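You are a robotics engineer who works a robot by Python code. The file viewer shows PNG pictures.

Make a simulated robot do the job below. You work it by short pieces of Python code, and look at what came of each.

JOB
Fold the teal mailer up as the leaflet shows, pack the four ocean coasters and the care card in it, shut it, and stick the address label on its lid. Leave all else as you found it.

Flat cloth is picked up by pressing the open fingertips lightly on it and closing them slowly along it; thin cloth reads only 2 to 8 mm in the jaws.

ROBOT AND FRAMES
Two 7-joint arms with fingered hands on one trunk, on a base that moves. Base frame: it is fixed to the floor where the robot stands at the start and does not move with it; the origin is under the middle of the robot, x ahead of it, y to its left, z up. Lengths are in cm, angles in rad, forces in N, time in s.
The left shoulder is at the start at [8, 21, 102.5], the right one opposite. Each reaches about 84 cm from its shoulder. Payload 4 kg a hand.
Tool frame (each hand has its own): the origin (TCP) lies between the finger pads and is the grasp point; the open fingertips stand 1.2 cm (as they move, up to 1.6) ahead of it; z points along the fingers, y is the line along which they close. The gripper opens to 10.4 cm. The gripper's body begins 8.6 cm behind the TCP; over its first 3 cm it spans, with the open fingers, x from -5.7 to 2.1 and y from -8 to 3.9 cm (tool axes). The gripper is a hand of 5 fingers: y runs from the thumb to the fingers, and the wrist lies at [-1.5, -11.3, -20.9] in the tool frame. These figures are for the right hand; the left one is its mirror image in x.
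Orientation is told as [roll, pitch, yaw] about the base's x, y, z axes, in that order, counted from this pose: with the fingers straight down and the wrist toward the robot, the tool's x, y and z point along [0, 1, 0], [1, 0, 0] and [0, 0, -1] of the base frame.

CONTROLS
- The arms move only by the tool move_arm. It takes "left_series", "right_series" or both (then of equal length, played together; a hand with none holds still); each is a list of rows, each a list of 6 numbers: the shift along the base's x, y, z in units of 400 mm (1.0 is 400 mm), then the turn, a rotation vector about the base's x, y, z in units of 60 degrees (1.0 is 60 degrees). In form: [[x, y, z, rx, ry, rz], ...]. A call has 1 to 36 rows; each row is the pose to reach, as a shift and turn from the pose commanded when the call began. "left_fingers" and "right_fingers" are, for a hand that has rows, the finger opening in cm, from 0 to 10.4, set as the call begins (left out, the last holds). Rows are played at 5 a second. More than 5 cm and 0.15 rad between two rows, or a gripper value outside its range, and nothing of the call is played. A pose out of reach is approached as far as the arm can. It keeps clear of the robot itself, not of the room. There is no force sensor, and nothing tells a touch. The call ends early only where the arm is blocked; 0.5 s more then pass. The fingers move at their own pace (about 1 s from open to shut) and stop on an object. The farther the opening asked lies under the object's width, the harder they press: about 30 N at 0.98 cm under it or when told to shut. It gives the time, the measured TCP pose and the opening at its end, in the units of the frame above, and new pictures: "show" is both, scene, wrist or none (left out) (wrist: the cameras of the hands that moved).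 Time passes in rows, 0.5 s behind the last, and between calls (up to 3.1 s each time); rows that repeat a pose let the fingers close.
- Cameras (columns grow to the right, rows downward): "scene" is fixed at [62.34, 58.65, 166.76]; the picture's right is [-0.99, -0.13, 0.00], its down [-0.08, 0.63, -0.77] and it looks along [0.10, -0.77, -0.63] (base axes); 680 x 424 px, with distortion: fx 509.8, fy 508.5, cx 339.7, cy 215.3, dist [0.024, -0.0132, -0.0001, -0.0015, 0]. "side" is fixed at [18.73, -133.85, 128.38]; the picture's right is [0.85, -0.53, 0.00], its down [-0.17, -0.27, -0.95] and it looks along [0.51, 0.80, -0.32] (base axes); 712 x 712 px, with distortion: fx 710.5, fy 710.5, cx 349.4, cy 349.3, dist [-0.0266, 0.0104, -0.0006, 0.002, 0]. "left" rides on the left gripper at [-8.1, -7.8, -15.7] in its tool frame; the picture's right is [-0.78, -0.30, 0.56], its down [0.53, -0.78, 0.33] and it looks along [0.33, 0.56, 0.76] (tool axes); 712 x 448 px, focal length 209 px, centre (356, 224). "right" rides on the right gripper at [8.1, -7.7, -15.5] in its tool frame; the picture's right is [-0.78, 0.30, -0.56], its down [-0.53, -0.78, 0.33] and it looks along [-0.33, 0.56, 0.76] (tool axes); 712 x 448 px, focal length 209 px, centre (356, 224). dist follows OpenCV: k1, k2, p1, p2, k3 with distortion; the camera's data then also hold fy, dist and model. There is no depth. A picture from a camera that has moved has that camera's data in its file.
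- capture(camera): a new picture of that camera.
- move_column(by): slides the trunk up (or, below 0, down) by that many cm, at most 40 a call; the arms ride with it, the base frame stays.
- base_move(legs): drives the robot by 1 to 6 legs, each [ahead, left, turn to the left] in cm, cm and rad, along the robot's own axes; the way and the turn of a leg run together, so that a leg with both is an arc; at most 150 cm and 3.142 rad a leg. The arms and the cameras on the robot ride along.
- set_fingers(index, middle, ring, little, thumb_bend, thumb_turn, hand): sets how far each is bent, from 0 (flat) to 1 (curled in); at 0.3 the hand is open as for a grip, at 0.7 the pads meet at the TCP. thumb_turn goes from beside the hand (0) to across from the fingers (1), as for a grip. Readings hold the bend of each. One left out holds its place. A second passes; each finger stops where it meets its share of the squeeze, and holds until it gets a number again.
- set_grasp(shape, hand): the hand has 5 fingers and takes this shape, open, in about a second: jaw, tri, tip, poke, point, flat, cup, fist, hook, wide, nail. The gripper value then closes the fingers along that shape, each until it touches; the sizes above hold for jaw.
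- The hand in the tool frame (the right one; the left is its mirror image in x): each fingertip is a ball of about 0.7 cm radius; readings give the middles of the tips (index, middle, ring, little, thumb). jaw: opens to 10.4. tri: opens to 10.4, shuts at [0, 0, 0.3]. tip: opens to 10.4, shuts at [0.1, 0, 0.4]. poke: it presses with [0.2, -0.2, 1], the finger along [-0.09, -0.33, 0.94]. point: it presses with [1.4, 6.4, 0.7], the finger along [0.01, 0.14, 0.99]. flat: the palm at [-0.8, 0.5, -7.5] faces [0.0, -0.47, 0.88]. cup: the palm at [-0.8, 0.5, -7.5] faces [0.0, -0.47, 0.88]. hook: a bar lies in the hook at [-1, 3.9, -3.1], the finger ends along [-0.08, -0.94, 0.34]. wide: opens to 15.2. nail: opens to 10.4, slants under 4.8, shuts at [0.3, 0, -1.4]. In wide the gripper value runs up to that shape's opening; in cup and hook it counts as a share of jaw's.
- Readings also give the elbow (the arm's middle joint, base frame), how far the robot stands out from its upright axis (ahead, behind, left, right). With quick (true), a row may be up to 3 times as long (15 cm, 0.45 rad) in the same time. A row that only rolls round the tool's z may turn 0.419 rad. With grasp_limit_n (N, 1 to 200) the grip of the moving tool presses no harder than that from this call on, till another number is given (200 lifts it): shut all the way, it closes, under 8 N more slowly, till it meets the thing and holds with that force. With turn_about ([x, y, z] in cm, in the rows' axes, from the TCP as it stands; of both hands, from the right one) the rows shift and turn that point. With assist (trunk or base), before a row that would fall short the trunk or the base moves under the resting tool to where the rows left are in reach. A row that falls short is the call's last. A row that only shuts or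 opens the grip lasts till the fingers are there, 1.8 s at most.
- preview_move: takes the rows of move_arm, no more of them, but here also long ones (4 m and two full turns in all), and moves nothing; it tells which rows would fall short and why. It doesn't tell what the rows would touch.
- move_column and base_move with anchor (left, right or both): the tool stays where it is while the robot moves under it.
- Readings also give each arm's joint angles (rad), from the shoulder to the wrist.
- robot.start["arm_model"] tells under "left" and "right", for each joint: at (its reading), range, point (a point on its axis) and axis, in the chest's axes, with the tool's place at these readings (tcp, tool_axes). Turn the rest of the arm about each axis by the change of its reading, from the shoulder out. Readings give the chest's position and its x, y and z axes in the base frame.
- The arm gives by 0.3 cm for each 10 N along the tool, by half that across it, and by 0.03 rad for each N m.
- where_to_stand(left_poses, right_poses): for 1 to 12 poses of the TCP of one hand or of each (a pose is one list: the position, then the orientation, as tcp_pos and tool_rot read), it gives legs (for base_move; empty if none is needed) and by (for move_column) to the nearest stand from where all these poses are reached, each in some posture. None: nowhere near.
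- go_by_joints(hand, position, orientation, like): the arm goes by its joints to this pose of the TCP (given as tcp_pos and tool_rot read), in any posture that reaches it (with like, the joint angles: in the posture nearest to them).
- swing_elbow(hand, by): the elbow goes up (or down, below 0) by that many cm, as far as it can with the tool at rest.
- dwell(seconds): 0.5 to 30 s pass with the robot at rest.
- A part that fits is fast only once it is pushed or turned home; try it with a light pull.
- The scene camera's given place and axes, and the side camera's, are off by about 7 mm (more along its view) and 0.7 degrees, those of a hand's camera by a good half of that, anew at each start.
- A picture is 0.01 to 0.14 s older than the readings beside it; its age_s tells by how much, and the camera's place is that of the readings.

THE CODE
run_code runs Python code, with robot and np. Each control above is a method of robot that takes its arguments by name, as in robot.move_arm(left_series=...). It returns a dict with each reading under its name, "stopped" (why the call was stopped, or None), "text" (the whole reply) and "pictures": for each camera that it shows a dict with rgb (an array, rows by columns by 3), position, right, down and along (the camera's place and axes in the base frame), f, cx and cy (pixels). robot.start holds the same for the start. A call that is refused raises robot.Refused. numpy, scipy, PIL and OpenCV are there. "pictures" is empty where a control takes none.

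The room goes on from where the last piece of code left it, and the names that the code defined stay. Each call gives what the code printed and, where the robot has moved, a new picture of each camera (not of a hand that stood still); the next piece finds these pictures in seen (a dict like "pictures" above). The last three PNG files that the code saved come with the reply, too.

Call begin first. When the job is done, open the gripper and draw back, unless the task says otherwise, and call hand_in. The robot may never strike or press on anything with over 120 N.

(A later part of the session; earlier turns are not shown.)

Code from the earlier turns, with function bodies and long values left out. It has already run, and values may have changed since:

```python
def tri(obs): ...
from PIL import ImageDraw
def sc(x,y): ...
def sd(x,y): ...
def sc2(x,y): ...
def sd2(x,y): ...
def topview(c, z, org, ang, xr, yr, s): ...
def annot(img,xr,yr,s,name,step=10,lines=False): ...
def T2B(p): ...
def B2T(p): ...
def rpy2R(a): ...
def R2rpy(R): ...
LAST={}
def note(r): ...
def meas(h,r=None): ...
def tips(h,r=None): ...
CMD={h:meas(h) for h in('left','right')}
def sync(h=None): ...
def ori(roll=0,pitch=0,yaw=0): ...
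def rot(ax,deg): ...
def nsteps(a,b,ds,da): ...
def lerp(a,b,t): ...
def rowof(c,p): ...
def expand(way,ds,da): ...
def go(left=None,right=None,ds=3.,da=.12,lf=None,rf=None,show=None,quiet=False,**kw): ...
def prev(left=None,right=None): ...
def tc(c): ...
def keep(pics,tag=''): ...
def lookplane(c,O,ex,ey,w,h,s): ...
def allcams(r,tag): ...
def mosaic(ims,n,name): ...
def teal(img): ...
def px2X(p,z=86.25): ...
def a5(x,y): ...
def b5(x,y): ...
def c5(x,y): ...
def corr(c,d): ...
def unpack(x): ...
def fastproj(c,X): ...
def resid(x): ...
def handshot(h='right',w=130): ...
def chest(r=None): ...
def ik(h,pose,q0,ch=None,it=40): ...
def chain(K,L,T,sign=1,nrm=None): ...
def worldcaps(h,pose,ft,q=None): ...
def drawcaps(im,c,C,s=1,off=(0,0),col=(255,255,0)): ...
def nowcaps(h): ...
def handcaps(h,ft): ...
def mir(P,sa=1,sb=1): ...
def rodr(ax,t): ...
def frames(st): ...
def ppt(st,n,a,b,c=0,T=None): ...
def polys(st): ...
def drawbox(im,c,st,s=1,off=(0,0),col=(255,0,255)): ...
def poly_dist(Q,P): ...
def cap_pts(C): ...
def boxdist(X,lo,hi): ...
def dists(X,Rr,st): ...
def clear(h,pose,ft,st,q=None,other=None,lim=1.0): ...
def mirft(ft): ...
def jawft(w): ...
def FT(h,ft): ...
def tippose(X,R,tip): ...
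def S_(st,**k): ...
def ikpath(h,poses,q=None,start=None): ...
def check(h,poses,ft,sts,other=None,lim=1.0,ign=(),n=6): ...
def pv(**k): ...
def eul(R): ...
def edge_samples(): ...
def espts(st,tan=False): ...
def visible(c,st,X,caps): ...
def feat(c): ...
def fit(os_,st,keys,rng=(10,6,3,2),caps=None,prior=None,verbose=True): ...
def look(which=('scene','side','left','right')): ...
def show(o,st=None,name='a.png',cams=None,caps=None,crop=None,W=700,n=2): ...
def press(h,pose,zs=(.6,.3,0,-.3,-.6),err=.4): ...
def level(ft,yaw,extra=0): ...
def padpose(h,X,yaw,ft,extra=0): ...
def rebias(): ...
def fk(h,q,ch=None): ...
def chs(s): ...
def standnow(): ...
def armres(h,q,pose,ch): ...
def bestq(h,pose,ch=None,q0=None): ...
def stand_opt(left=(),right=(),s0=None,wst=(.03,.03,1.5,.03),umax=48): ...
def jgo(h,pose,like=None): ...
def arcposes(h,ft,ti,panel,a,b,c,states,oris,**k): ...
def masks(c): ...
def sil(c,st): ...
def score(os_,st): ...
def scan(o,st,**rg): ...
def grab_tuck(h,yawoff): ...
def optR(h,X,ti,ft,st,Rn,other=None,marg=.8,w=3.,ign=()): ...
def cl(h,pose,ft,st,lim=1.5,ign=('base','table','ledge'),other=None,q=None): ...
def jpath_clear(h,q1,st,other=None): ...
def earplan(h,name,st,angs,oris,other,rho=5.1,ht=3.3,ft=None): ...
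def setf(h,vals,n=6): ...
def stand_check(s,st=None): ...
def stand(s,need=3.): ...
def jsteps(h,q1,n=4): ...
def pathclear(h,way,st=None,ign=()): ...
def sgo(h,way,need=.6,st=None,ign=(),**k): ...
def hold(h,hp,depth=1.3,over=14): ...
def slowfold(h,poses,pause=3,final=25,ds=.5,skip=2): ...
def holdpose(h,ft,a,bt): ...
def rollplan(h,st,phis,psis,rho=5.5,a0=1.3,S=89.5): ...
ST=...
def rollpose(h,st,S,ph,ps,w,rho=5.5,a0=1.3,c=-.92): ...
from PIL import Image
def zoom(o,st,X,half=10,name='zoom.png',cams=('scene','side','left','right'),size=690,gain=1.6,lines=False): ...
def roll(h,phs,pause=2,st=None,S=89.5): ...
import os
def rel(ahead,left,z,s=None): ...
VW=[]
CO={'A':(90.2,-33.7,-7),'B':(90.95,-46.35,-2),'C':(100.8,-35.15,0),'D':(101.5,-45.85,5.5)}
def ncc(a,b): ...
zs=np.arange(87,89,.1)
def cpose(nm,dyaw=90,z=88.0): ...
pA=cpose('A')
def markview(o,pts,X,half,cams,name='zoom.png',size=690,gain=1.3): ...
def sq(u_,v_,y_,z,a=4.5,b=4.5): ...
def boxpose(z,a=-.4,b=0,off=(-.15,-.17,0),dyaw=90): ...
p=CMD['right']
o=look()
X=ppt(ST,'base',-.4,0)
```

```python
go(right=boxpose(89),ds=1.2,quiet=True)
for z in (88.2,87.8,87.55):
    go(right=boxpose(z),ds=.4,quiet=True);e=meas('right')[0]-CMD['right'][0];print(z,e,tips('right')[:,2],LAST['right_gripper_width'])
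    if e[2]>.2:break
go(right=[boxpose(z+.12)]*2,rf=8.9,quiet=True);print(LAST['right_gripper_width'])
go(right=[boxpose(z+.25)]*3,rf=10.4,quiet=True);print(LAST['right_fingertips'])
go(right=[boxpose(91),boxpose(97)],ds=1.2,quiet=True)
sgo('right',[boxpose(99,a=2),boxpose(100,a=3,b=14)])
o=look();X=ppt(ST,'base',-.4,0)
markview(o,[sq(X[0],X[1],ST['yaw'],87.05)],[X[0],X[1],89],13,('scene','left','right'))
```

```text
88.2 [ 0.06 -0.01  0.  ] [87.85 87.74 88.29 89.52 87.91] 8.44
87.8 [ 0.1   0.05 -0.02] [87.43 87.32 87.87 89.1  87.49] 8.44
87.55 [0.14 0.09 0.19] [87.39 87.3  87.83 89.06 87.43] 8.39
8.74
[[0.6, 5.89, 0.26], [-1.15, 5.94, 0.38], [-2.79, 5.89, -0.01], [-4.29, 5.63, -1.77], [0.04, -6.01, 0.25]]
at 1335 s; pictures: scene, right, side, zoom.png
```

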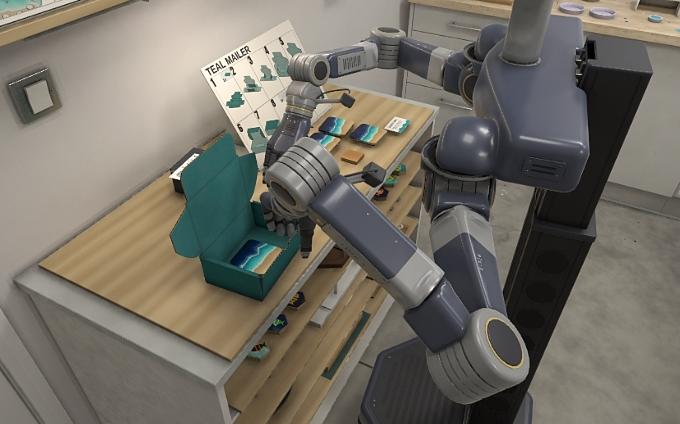

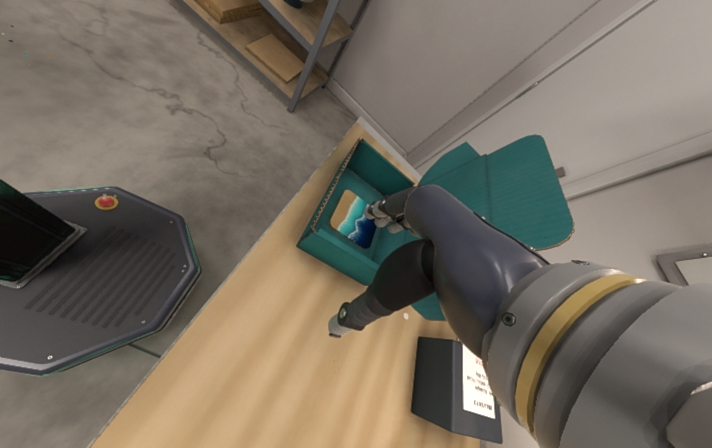

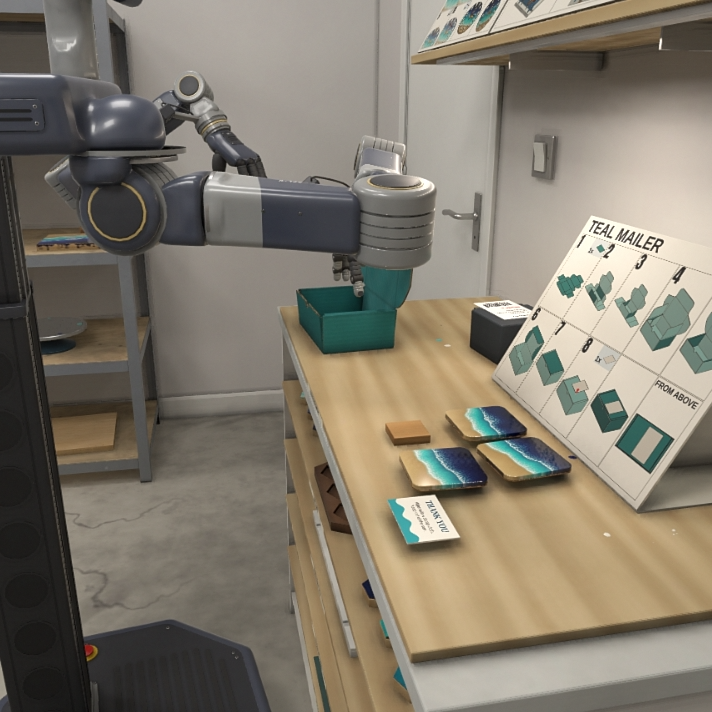

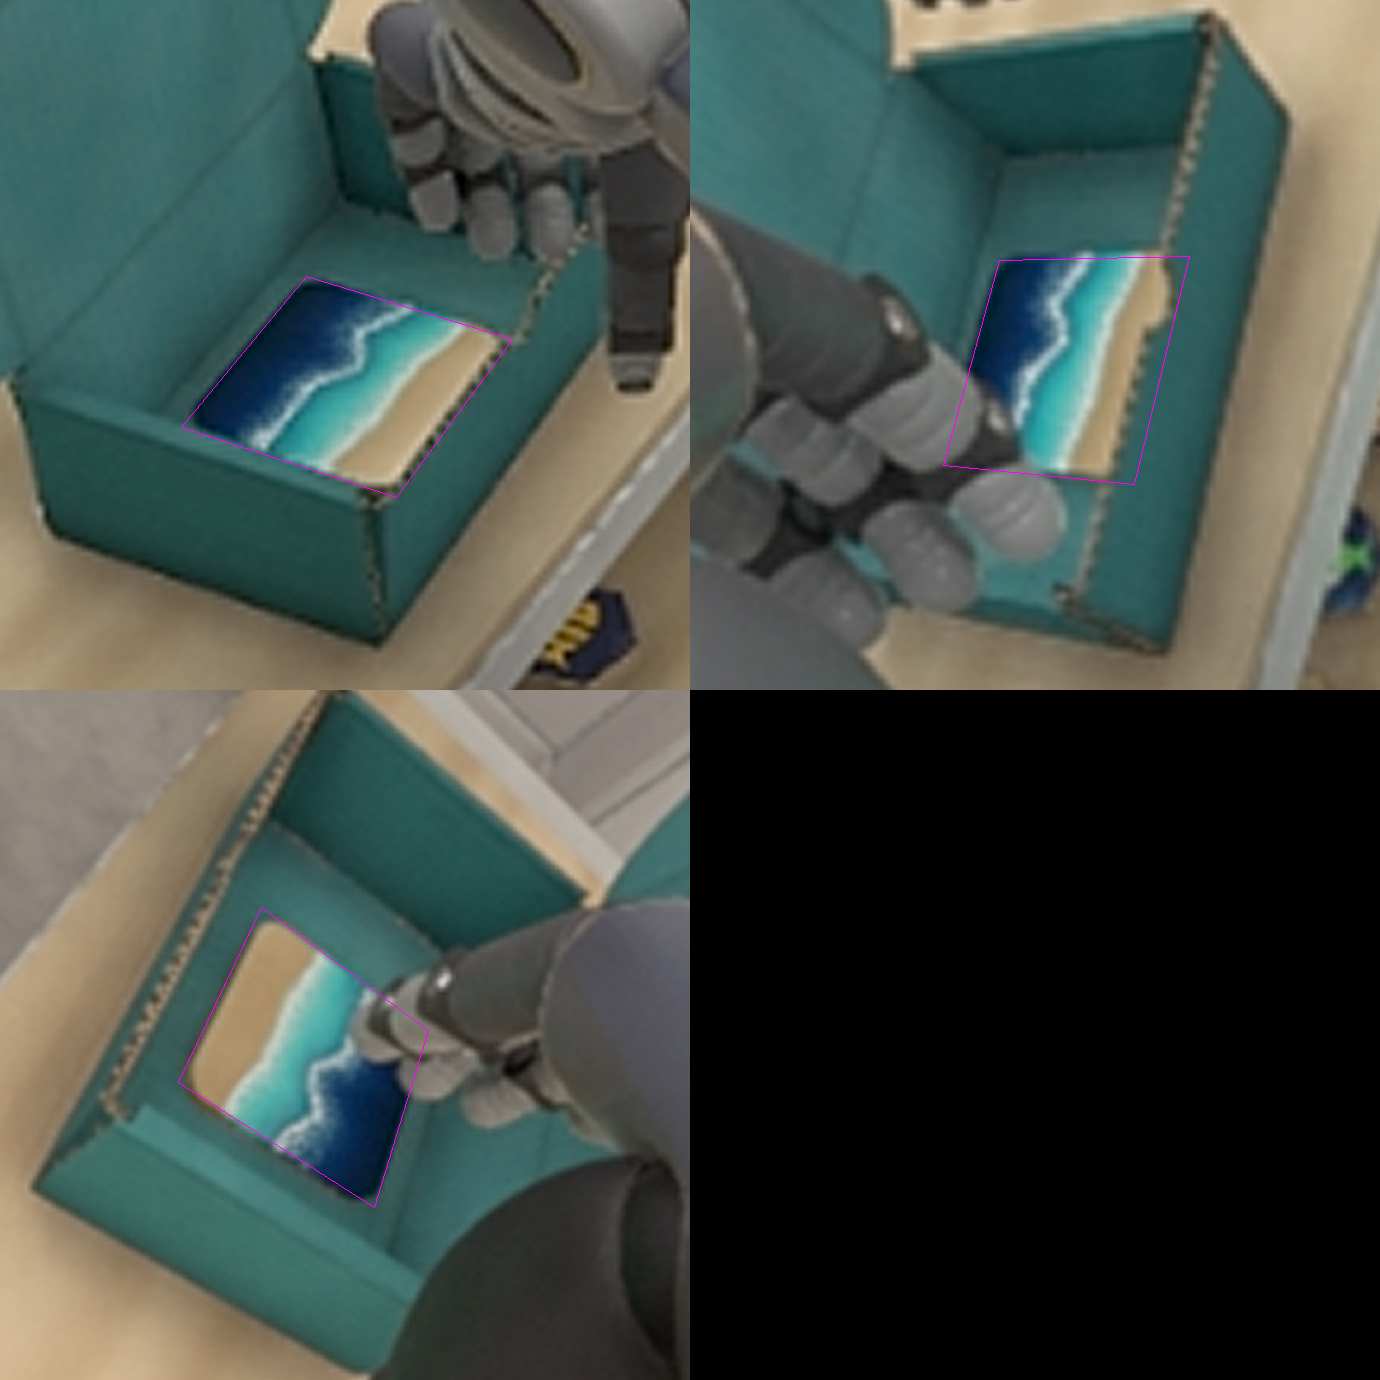

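```python
def pickc(nm,dyaw=90,shift=.15,via=None):
    p0=cpose(nm,dyaw);p=(p0[0]+p0[1]@[0,shift,0]+[0,0,-.1],p0[1])
    sgo('right',(via or [])+[(np.r_[p[0][:2],97],p[1]),(p[0]+[0,0,3],p[1])],rf=10.4)
    note(robot.dwell(seconds=.5));print(LAST['right_fingertips'])
    go(right=p,ds=.5)
    if meas('right')[0][2]-p[0][2]>.3: raise RuntimeError('touch')
    go(right=[p]*5,rf=7.5,grasp_limit_n=14,quiet=True)
    go(right=(p[0]+[0,0,2.5],p[1]),ds=.5,quiet=True);print('w',LAST['right_gripper_width'],LAST['right_fingertips'])
    if not 8.1<LAST['right_gripper_width']<9.1: raise RuntimeError('grip')
def placec(z):
    p=CMD['right']
    sgo('right',[(np.r_[p[0][:2],99],p[1]),boxpose(99,a=3,b=16),boxpose(99,a=1.5),boxpose(96)],ds=2.5,da=.08)
    print('w',LAST['right_gripper_width'])
    go(right=boxpose(z+1.2),ds=1.2,quiet=True);go(right=boxpose(z),ds=.3,quiet=True);print(meas('right')[0]-CMD['right'][0])
    go(right=[boxpose(z)]*2,rf=8.9,quiet=True)
    go(right=[boxpose(z)]*3,rf=10.4,quiet=True)
    go(right=[boxpose(z+3),boxpose(97)],ds=1.2,quiet=True)
    sgo('right',[boxpose(99,a=2),boxpose(100,a=3,b=14)])
    o=look();X=ppt(ST,'base',-.4,0)
    markview(o,[sq(X[0],X[1],ST['yaw'],z-.2)],[X[0],X[1],89],13,('scene','right'));return o
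pickc('B');o=placec(88.0)
```

```text
[[0.6, 5.89, 0.26], [-1.15, 5.94, 0.38], [-2.79, 5.89, -0.01], [-4.23, 5.78, -1.92], [0.04, -6.01, 0.25]]
right tcp [ 90.78 -46.05  87.91] err [-0.03  0.14  0.01] rot err 0.1 w 10.35 q [1.456, 1.211, -1.459, 1.365, 1.841, -1.557, -1.504]
w 8.44 [[0.57, 4.98, 0.56], [-1.1, 4.96, 0.44], [-2.76, 4.8, -0.02], [-4.22, 4.59, -1.42], [0.0, -4.95, 0.29]]
w 8.51
[0.07 0.05 0.05]
at 1362 s; pictures: scene, right, side, zoom.png
```

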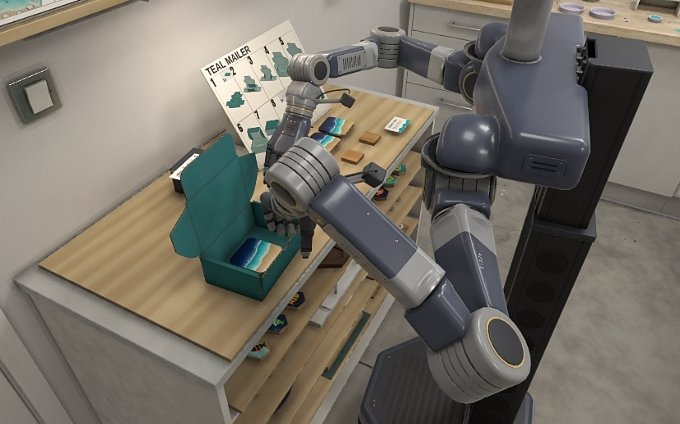

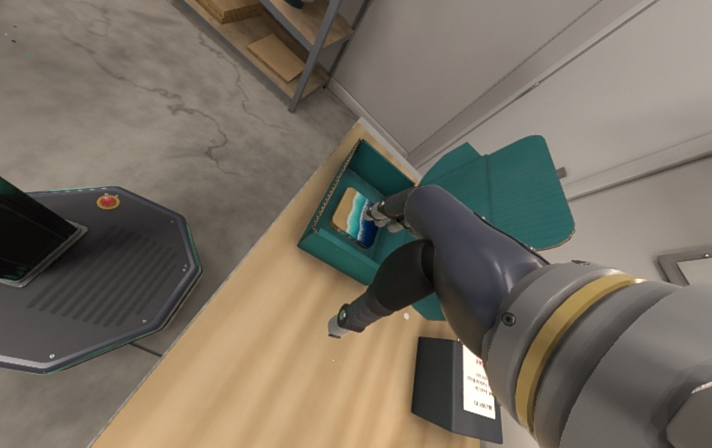

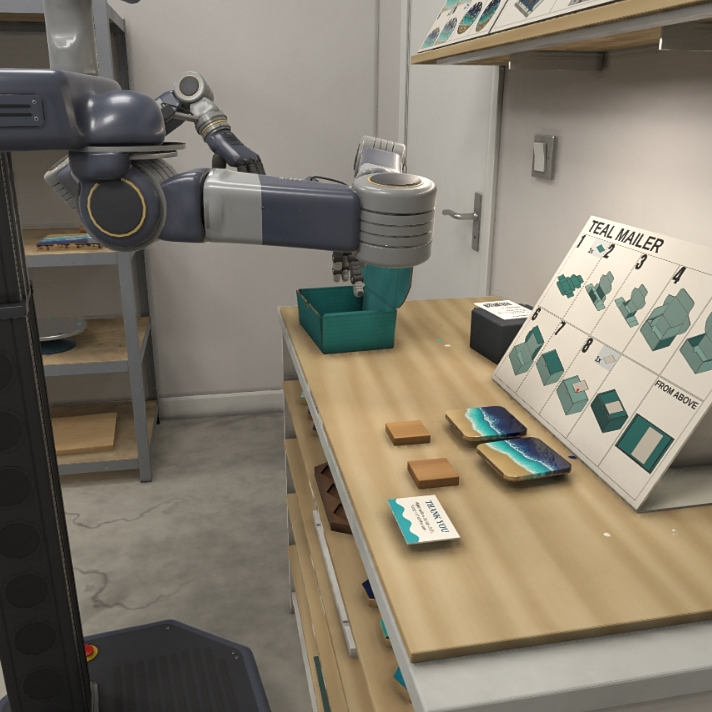

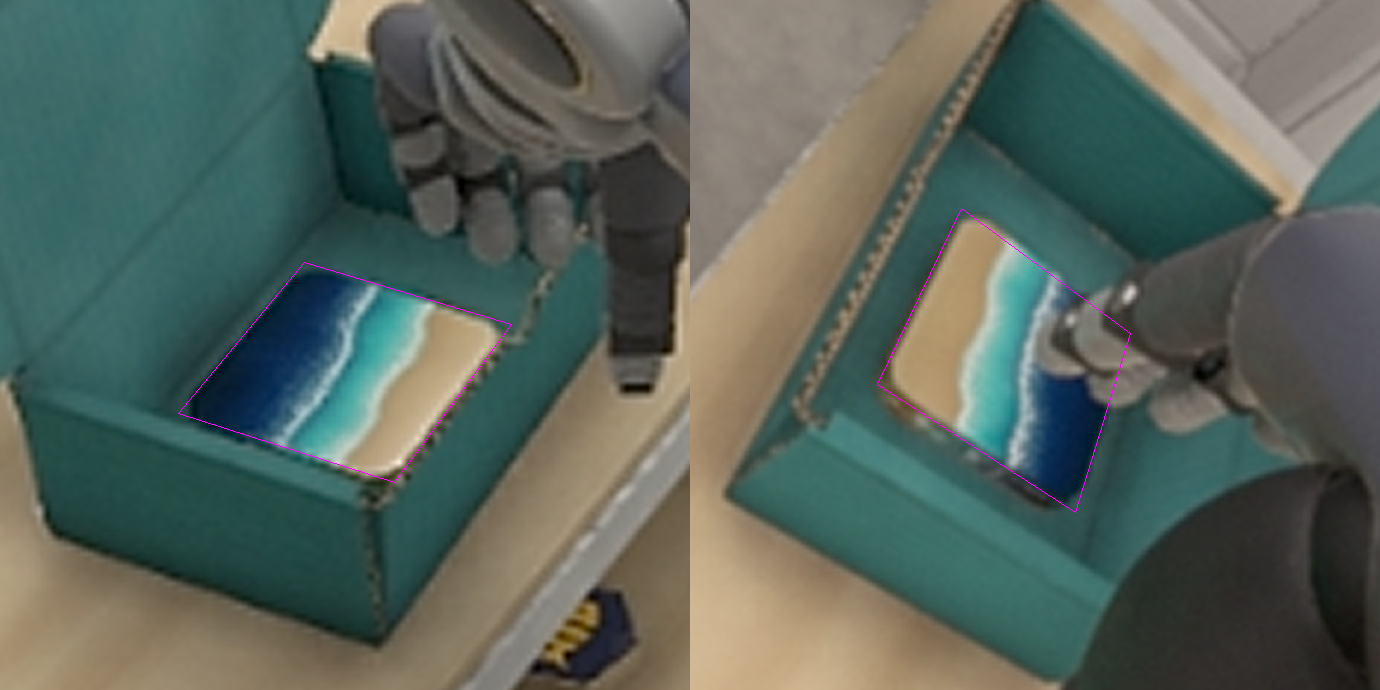

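```python
p0=cpose('C',0)
via=[(np.array([94,-20,99.]),ori(0,0,50))]
pv(right=via+[(np.r_[p0[0][:2],97],p0[1]),p0])
print(cl('right',p0,LAST['right_fingertips'],ST,3,ign=('table','items')))
pickc('C',0,via=via)
o=look(('right','side','scene'))
markview(o,[sq(*CO['C'],90.45)],[*CO['C'][:2],89],12,('right','side'))
```

```text
every row is in reach
t0/ledge:1.6 t1/ledge:1.7 t4/ledge:1.9 m1/leaf:1.9 t1/leaf:1.9 t2/ledge:2.1 p1/leaf:2.2 m2/leaf:2.2
[[0.54, 5.57, 0.45], [-1.17, 5.89, 0.4], [-2.71, 5.96, -0.03], [-4.31, 5.59, -1.86], [0.02, -6.0, 0.19]]
right tcp [100.89 -35.04  87.81] err [-0.06 -0.04 -0.09] rot err 0.1 w 9.79 q [1.18, 1.405, -1.77, 1.799, 0.827, -1.0, 0.993]
w 8.59 [[0.63, 4.91, 0.44], [-1.11, 4.97, 0.41], [-2.72, 4.97, 0.02], [-4.21, 4.52, -1.33], [-0.13, -5.04, 0.33]]
at 1373 s; pictures: scene, right, side, zoom.png
```

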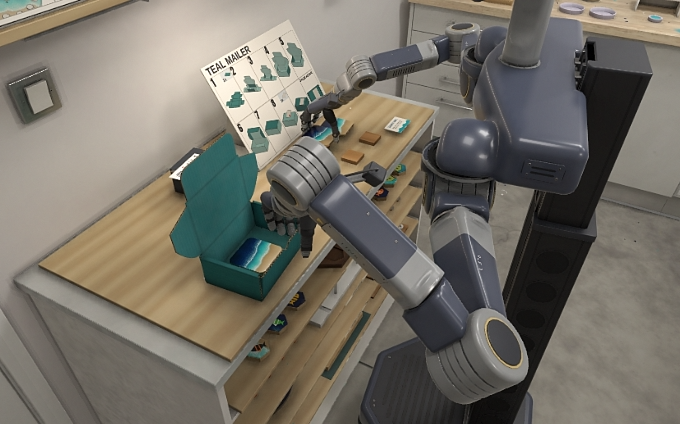

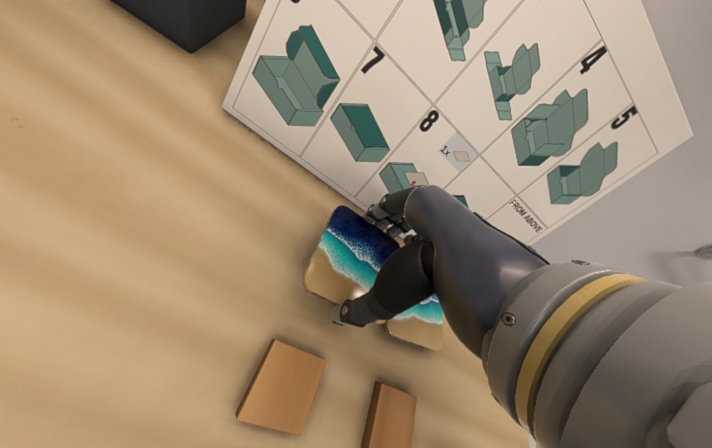

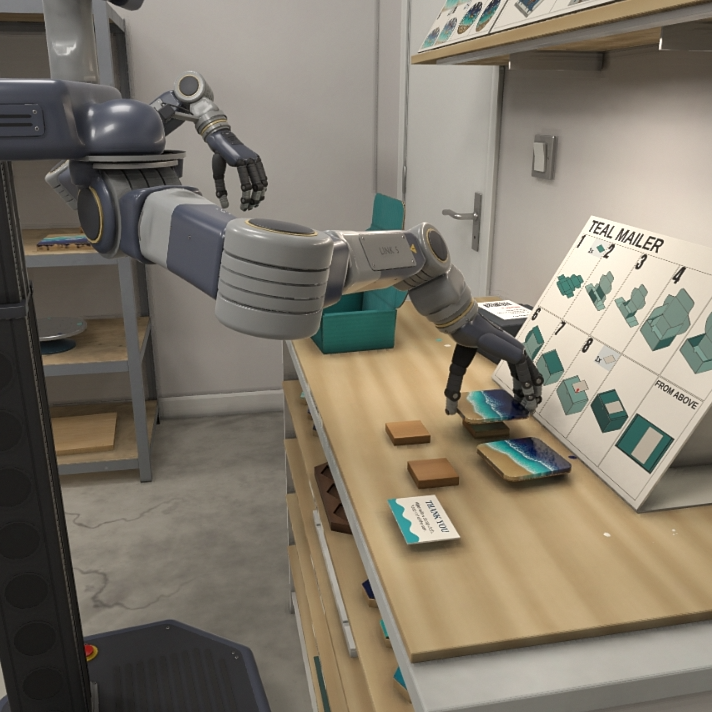

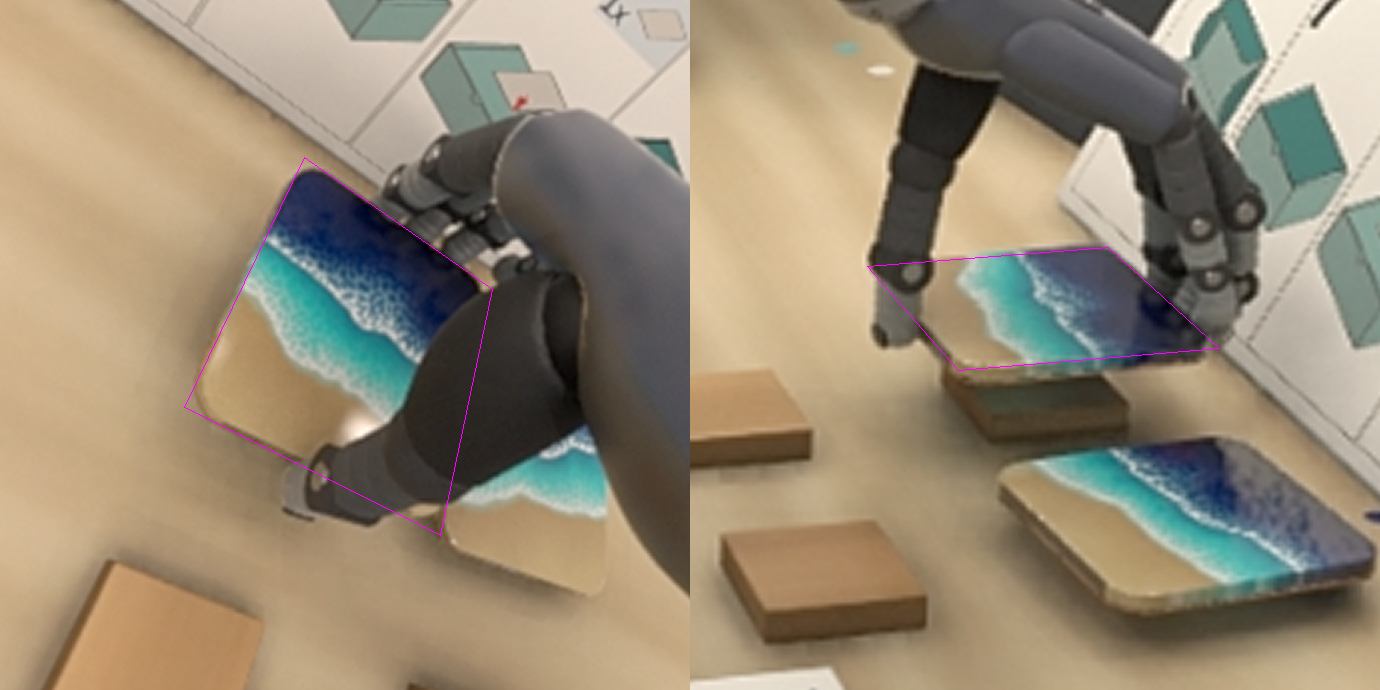

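```python
p=CMD['right']
sgo('right',[(p[0]+[-3,0,7],p[1]),(np.array([93,-22,99.]),ori(0,0,60))],ds=2.5,da=.08)
o=placec(88.65);os.rename('zoom.png','zoom1.png')
pickc('D');o=placec(89.45)
```

```text
w 8.51
[-0.05  0.02  0.06]
[[0.58, 5.65, 0.3], [-1.11, 5.86, 0.43], [-2.77, 5.95, 0.01], [-4.22, 5.56, -1.89], [0.15, -6.03, 0.24]]
right tcp [101.38 -45.77  87.94] err [ 0.05 -0.05  0.04] rot err 0.2 w 10.3 q [1.014, 1.292, -1.358, 0.796, 1.861, -1.646, -1.752]
w 8.74 [[0.62, 4.89, 0.42], [-1.09, 4.8, 0.4], [-2.78, 4.8, -0.01], [-4.14, 4.51, -1.25], [-0.04, -5.24, 0.37]]
w 8.52
[-0.01 -0.11 -0.04]
at 1416 s; pictures: scene, right, side, zoom1.png, zoom.png
```

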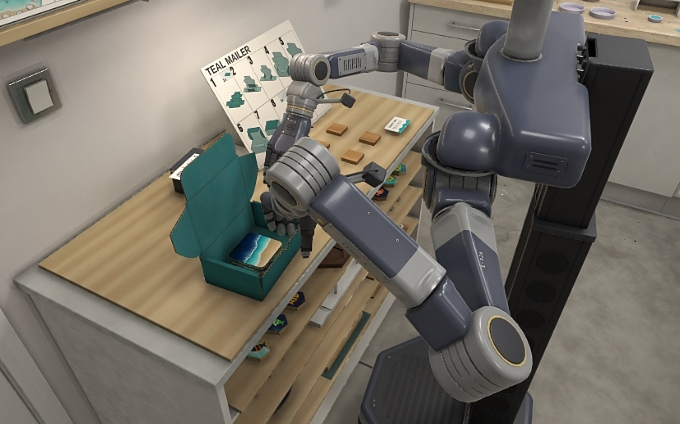

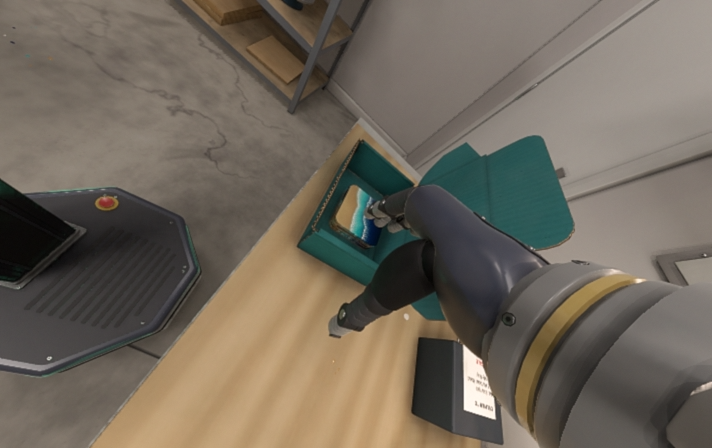

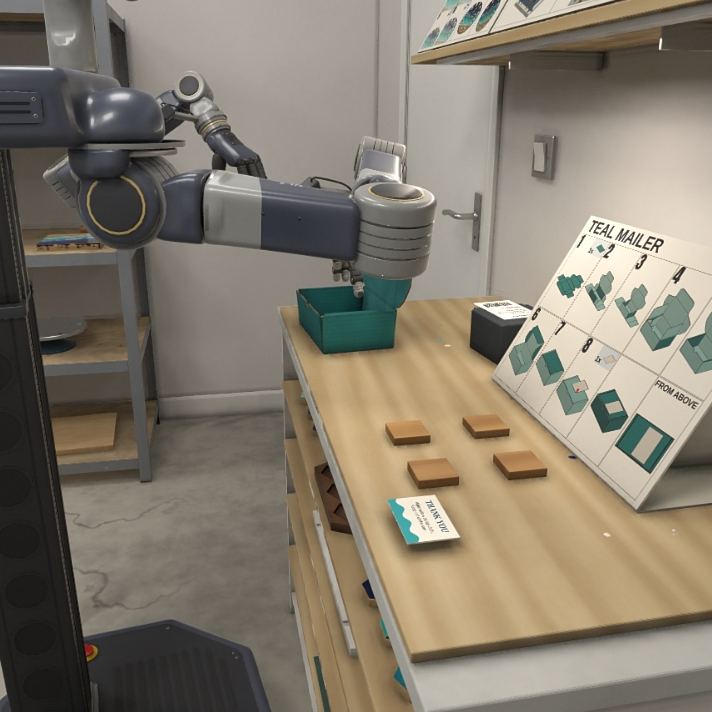

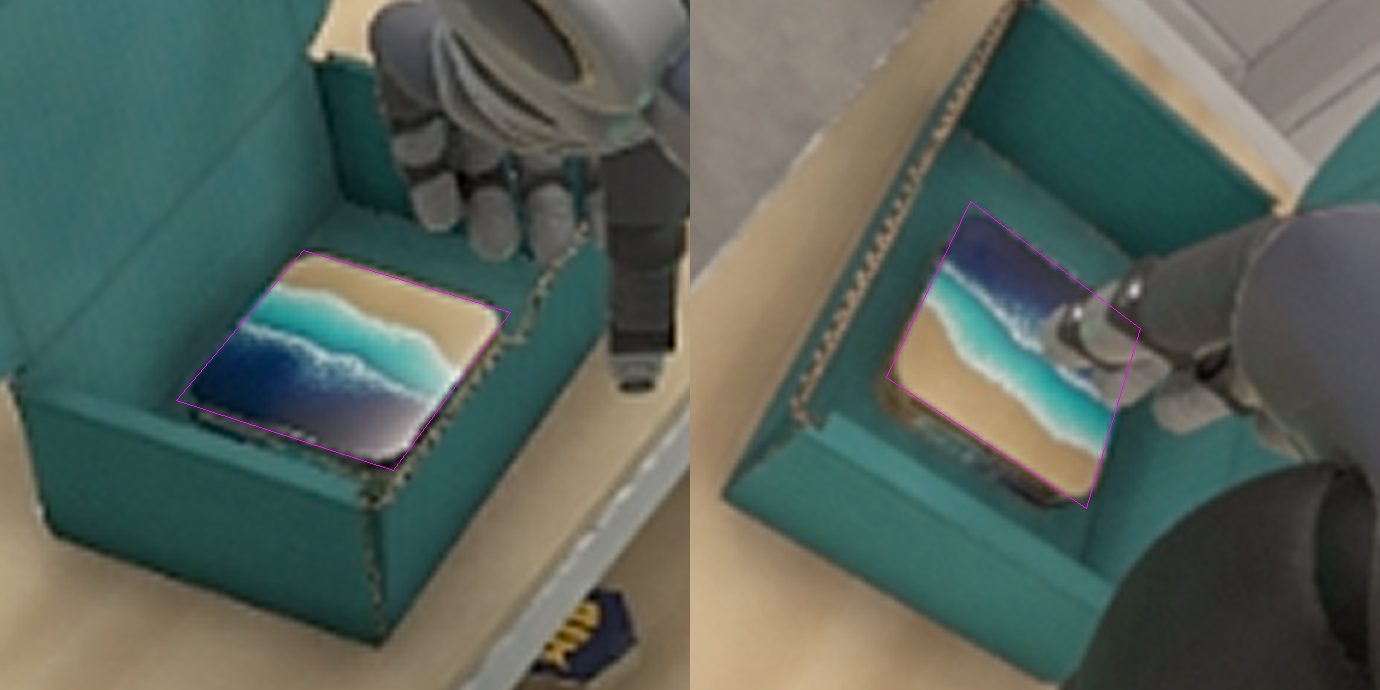

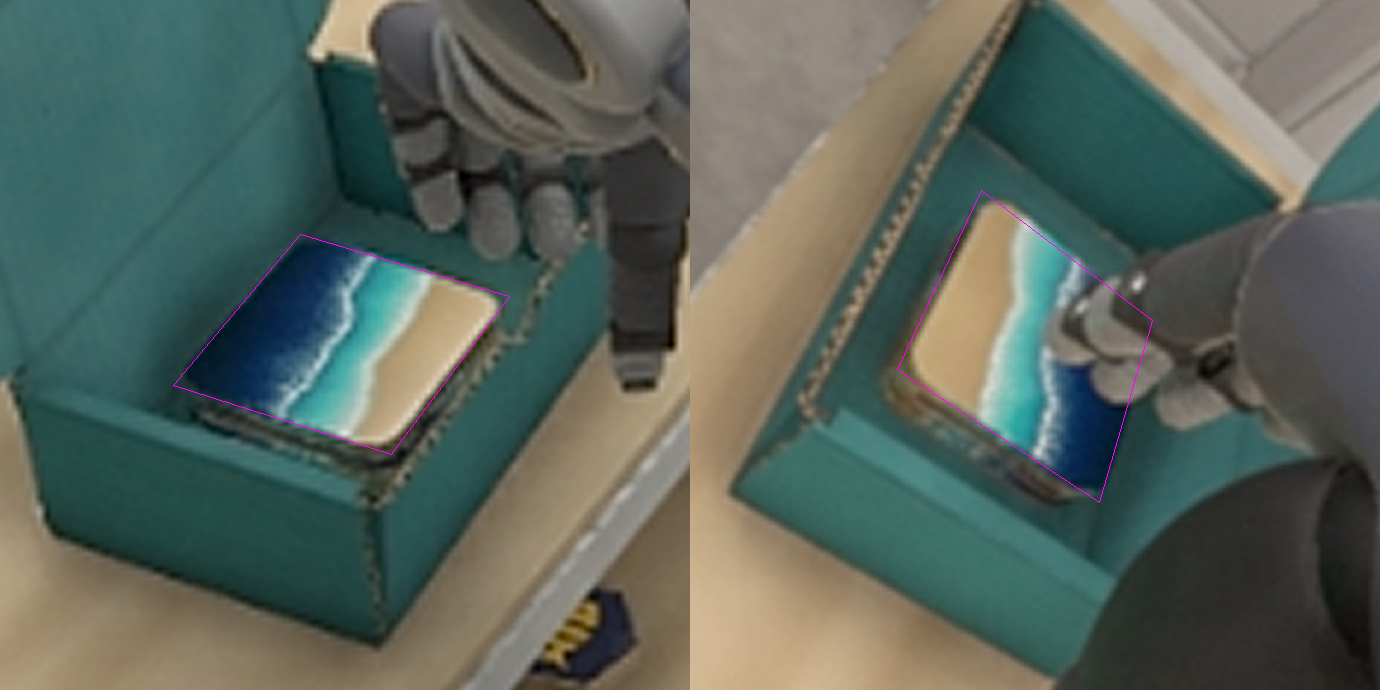

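```python
R=ori(0,0,90)
sgo('right',[(np.array([88,-30,99.]),R),(np.array([88.5,-52,93.]),R)])
note(robot.dwell(seconds=.5));o1=look(('right','side'))
sgo('right',[(np.array([85.3,-56,91.]),R)]);note(robot.dwell(seconds=.5));o2=look(('right','side'))
xr=(80,92);yr=(-63,-49);s=45;ims=[]
for c in (o1['right'],o2['right'],VW[1]['right'],VW[2]['right']):
    annot(topview(c,87.35,(0,0),0,xr,yr,s),xr,yr,s,'a.png',1,lines=True);ims.append(np.array(Image.open('a.png')))
os.remove('a.png');mosaic(ims,2,'ab.png')
for c2 in (VW[1]['right'],VW[2]['right'],VW[0]['side']):
    sc_=[ncc(topview(o1['right'],z,(85.5,-56),0,(-2.5,2.5),(-4,4),15),topview(c2,z,(85.5,-56),0,(-2.5,2.5),(-4,4),15)) for z in zs];print(zs[np.argmax(sc_)],np.max(sc_))
```

```text
87.19999999999999 0.9918727498109756
87.79999999999995 0.9245432566690033
87.59999999999997 0.9293579653720165
at 1423 s; pictures: scene, right, side, ab.png
```

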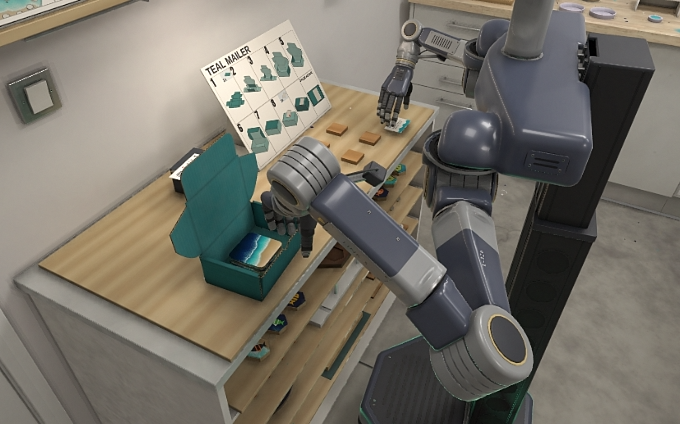

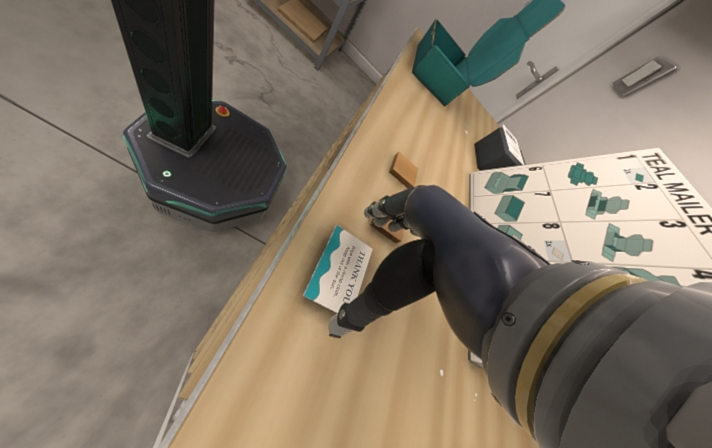

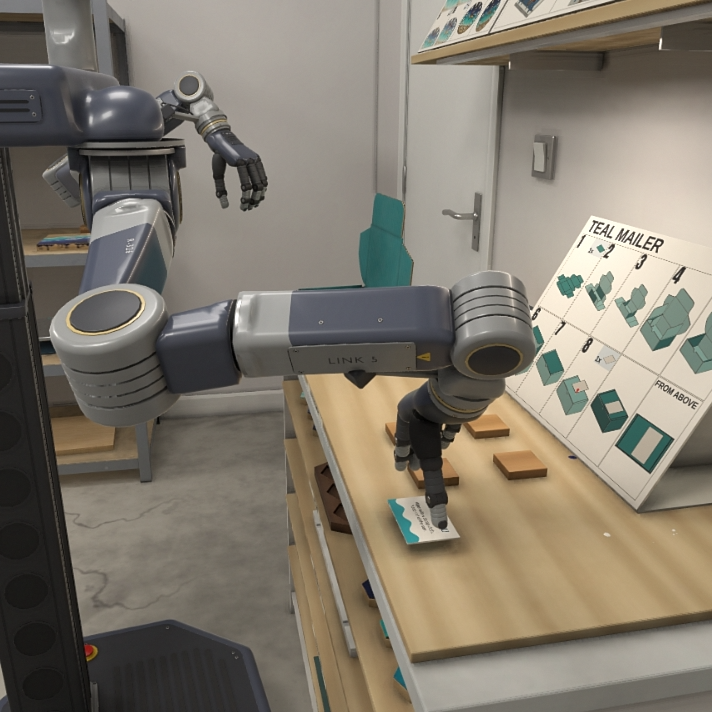

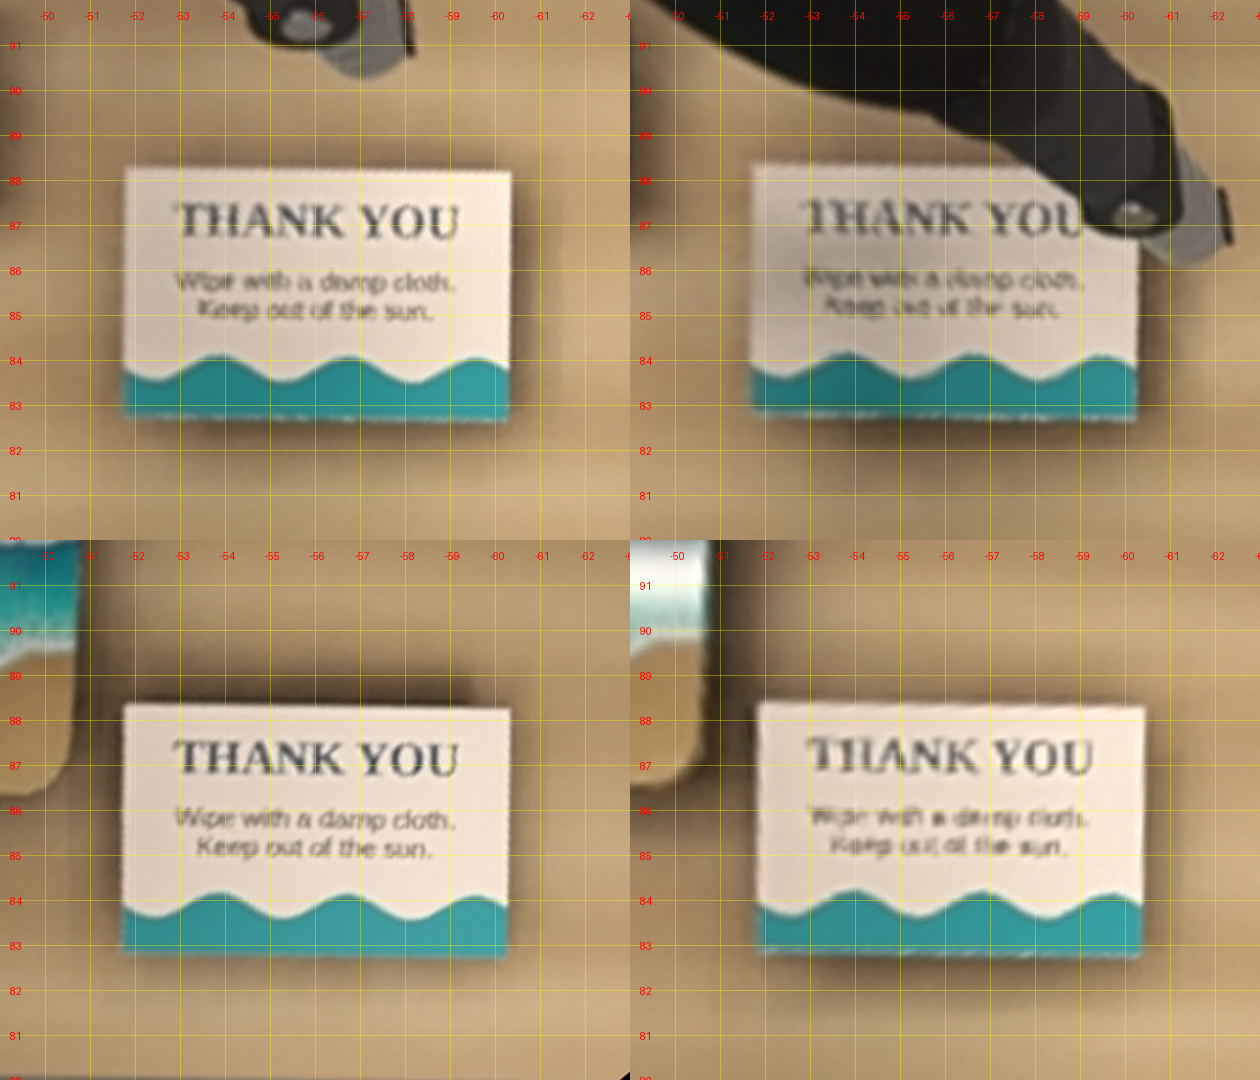

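```python
R=ori(0,0,89.3);pc=tippose([85.55,-56.0,87.66],R,[-.15,0,0])
go(right=(pc[0]+[0,0,2.2],R),rf=9.6,ds=1,quiet=True);note(robot.dwell(seconds=.5));print(LAST['right_fingertips'])
go(right=pc,ds=.4)
go(right=[pc]*8,rf=7.4,grasp_limit_n=6);print(LAST['right_fingertips'],tips('right')[:,2])
note(robot.dwell(seconds=1));print(LAST['right_fingertips'])
go(right=(pc[0]+[0,0,1.5],R),ds=.3)
o=look(('right','side','scene'))
markview(o,[sq(85.55,-56,-.7,88.85,2.78,4.28)],[85.55,-56,88.5],8,('right','side'))
```

```text
[[0.65, 5.5, 0.4], [-1.13, 5.47, 0.4], [-2.8, 5.62, 0.0], [-4.3, 5.41, -1.72], [-0.13, -5.54, 0.25]]
right tcp [ 85.38 -55.93  87.75] err [-0.02  0.07  0.09] rot err 0.4 w 9.61 q [1.616, 1.215, -1.436, 1.216, 1.819, -1.733, -1.791]
right tcp [ 85.39 -55.94  87.77] err [-0.01  0.06  0.11] rot err 0.3 w 8.3 q [1.616, 1.215, -1.436, 1.216, 1.819, -1.733, -1.791]
[[0.66, 4.81, 0.47], [-1.09, 4.8, 0.44], [-2.85, 4.66, -0.02], [-4.33, 4.43, -1.28], [-0.06, -4.83, 0.31]] [87.3  87.33 87.78 89.04 87.46]
[[0.59, 4.82, 0.41], [-1.09, 4.8, 0.44], [-2.85, 4.66, -0.02], [-4.33, 4.43, -1.28], [0.03, -4.84, 0.3]]
right tcp [ 85.5  -55.81  89.24] err [0.1  0.19 0.08] rot err 0.3 w 7.92 q [1.616, 1.234, -1.414, 1.232, 1.833, -1.756, -1.765]
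at 1430 s; pictures: scene, right, side, zoom.png
```

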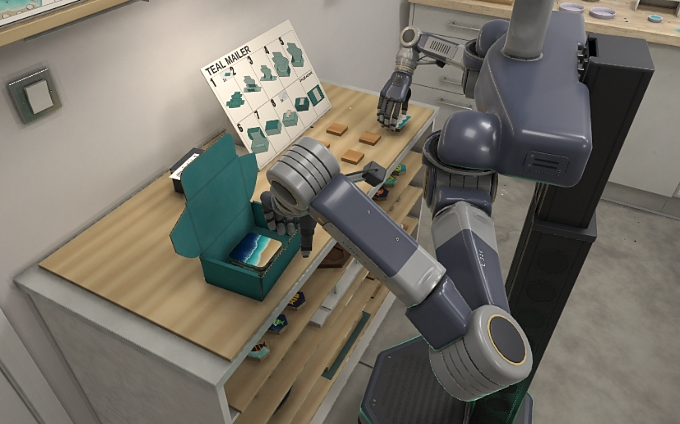

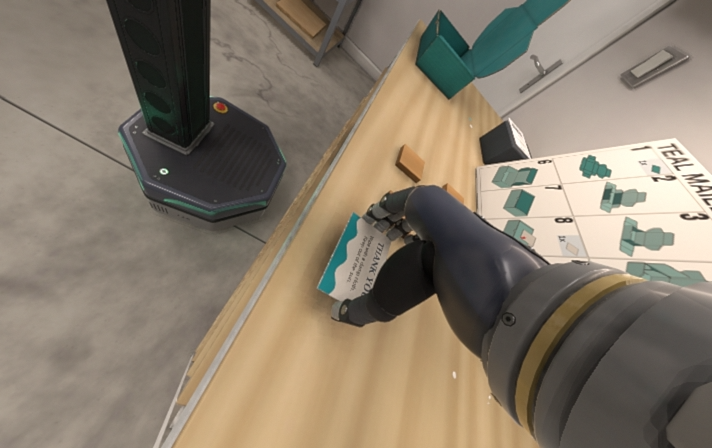

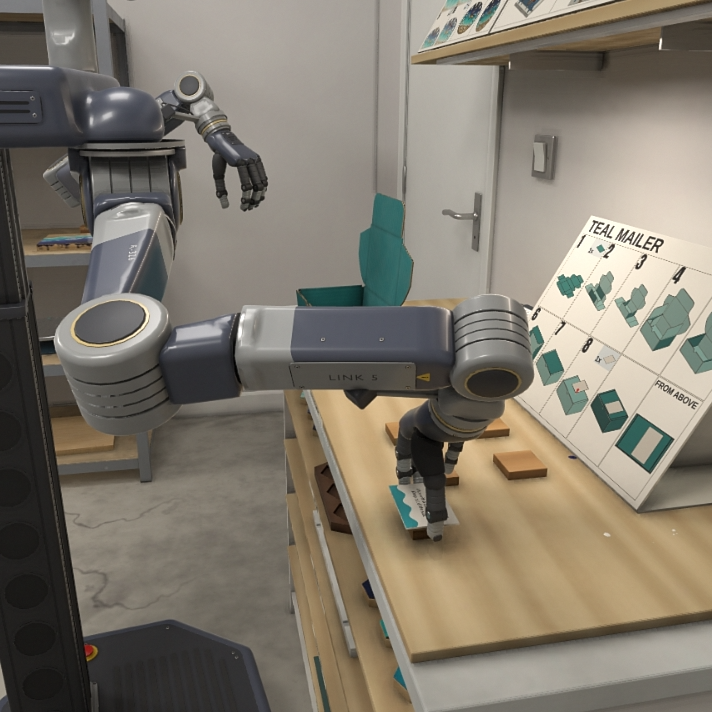

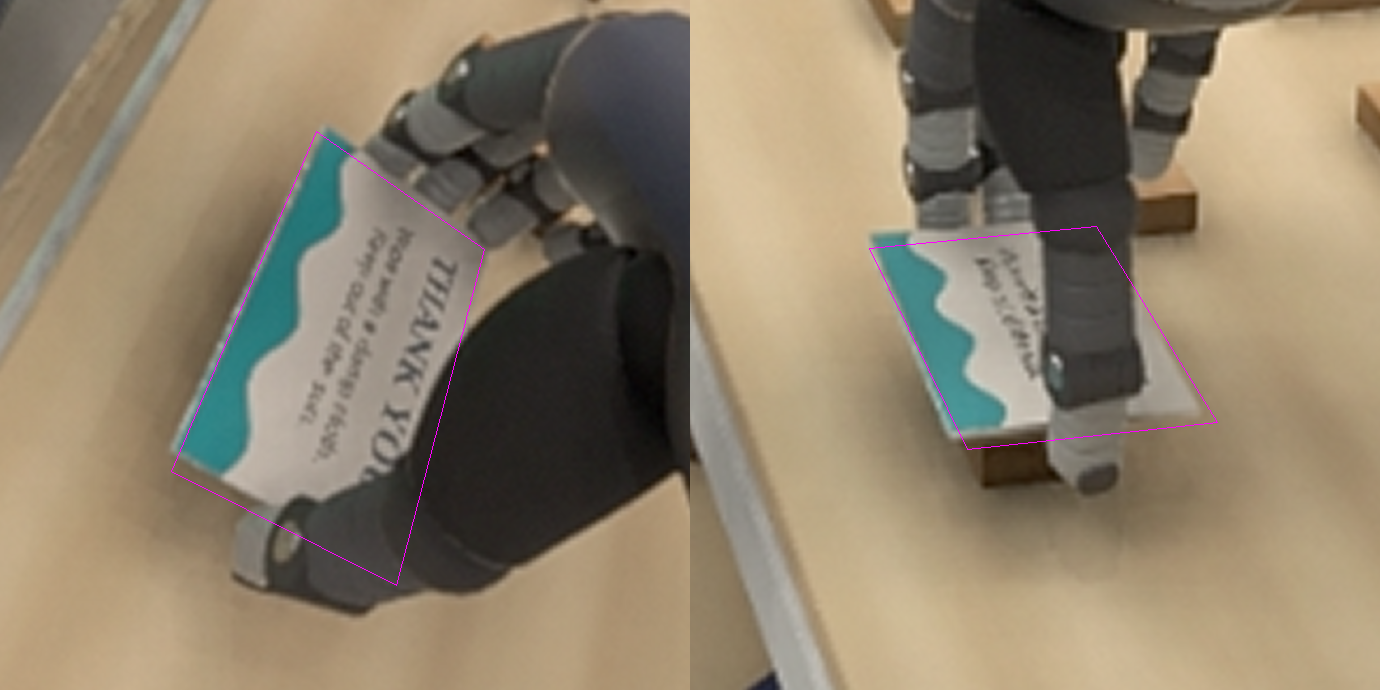

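```python
note(robot.dwell(seconds=2));print(LAST['right_gripper_width'],LAST['right_fingertips'])
p=CMD['right']
sgo('right',[(p[0]+[3,2,2.5],p[1]),(np.array([90,-18,91.5]),p[1])],ds=2,da=.08);print(LAST['right_gripper_width'],LAST['right_fingertips'])
if LAST['right_gripper_width']<7.55: raise RuntimeError('slipping')
sgo('right',[boxpose(97,a=2,b=19),boxpose(97,a=1.5),boxpose(93)],ds=2,da=.08);print(LAST['right_gripper_width'],LAST['right_fingertips'])
o=look();X=ppt(ST,'base',-.4,0)
markview(o,[sq(X[0],X[1],ST['yaw'],92.7,2.78,4.28)],[X[0],X[1],91],11,('scene','right'))
```

```text
7.99 [[0.59, 4.82, 0.41], [-1.06, 4.71, 0.39], [-2.85, 4.66, -0.02], [-4.33, 4.43, -1.28], [0.0, -4.78, 0.26]]
Traceback (most recent call last):
  File "code115", line 3, in <module>
    sgo('right',[(p[0]+[3,2,2.5],p[1]),(np.array([90,-18,91.5]),p[1])],ds=2,da=.08);print(LAST['right_gripper_width'],LAST['right_fingertips'])
    ~~~^^^^^^^^^^^^^^^^^^^^^^^^^^^^^^^^^^^^^^^^^^^^^^^^^^^^^^^^^^^^^^^^^^^^^^^^^^^^
  File "code60", line 13, in sgo
    if c[0]<need: raise RuntimeError('path %s %s'%(h,c))
                  ^^^^^^^^^^^^^^^^^^^^^^^^^^^^^^^^^^^^^^
RuntimeError: path right (0.4, 't0', 'items', '1/22')
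at 1432 s; pictures: scene, side
```

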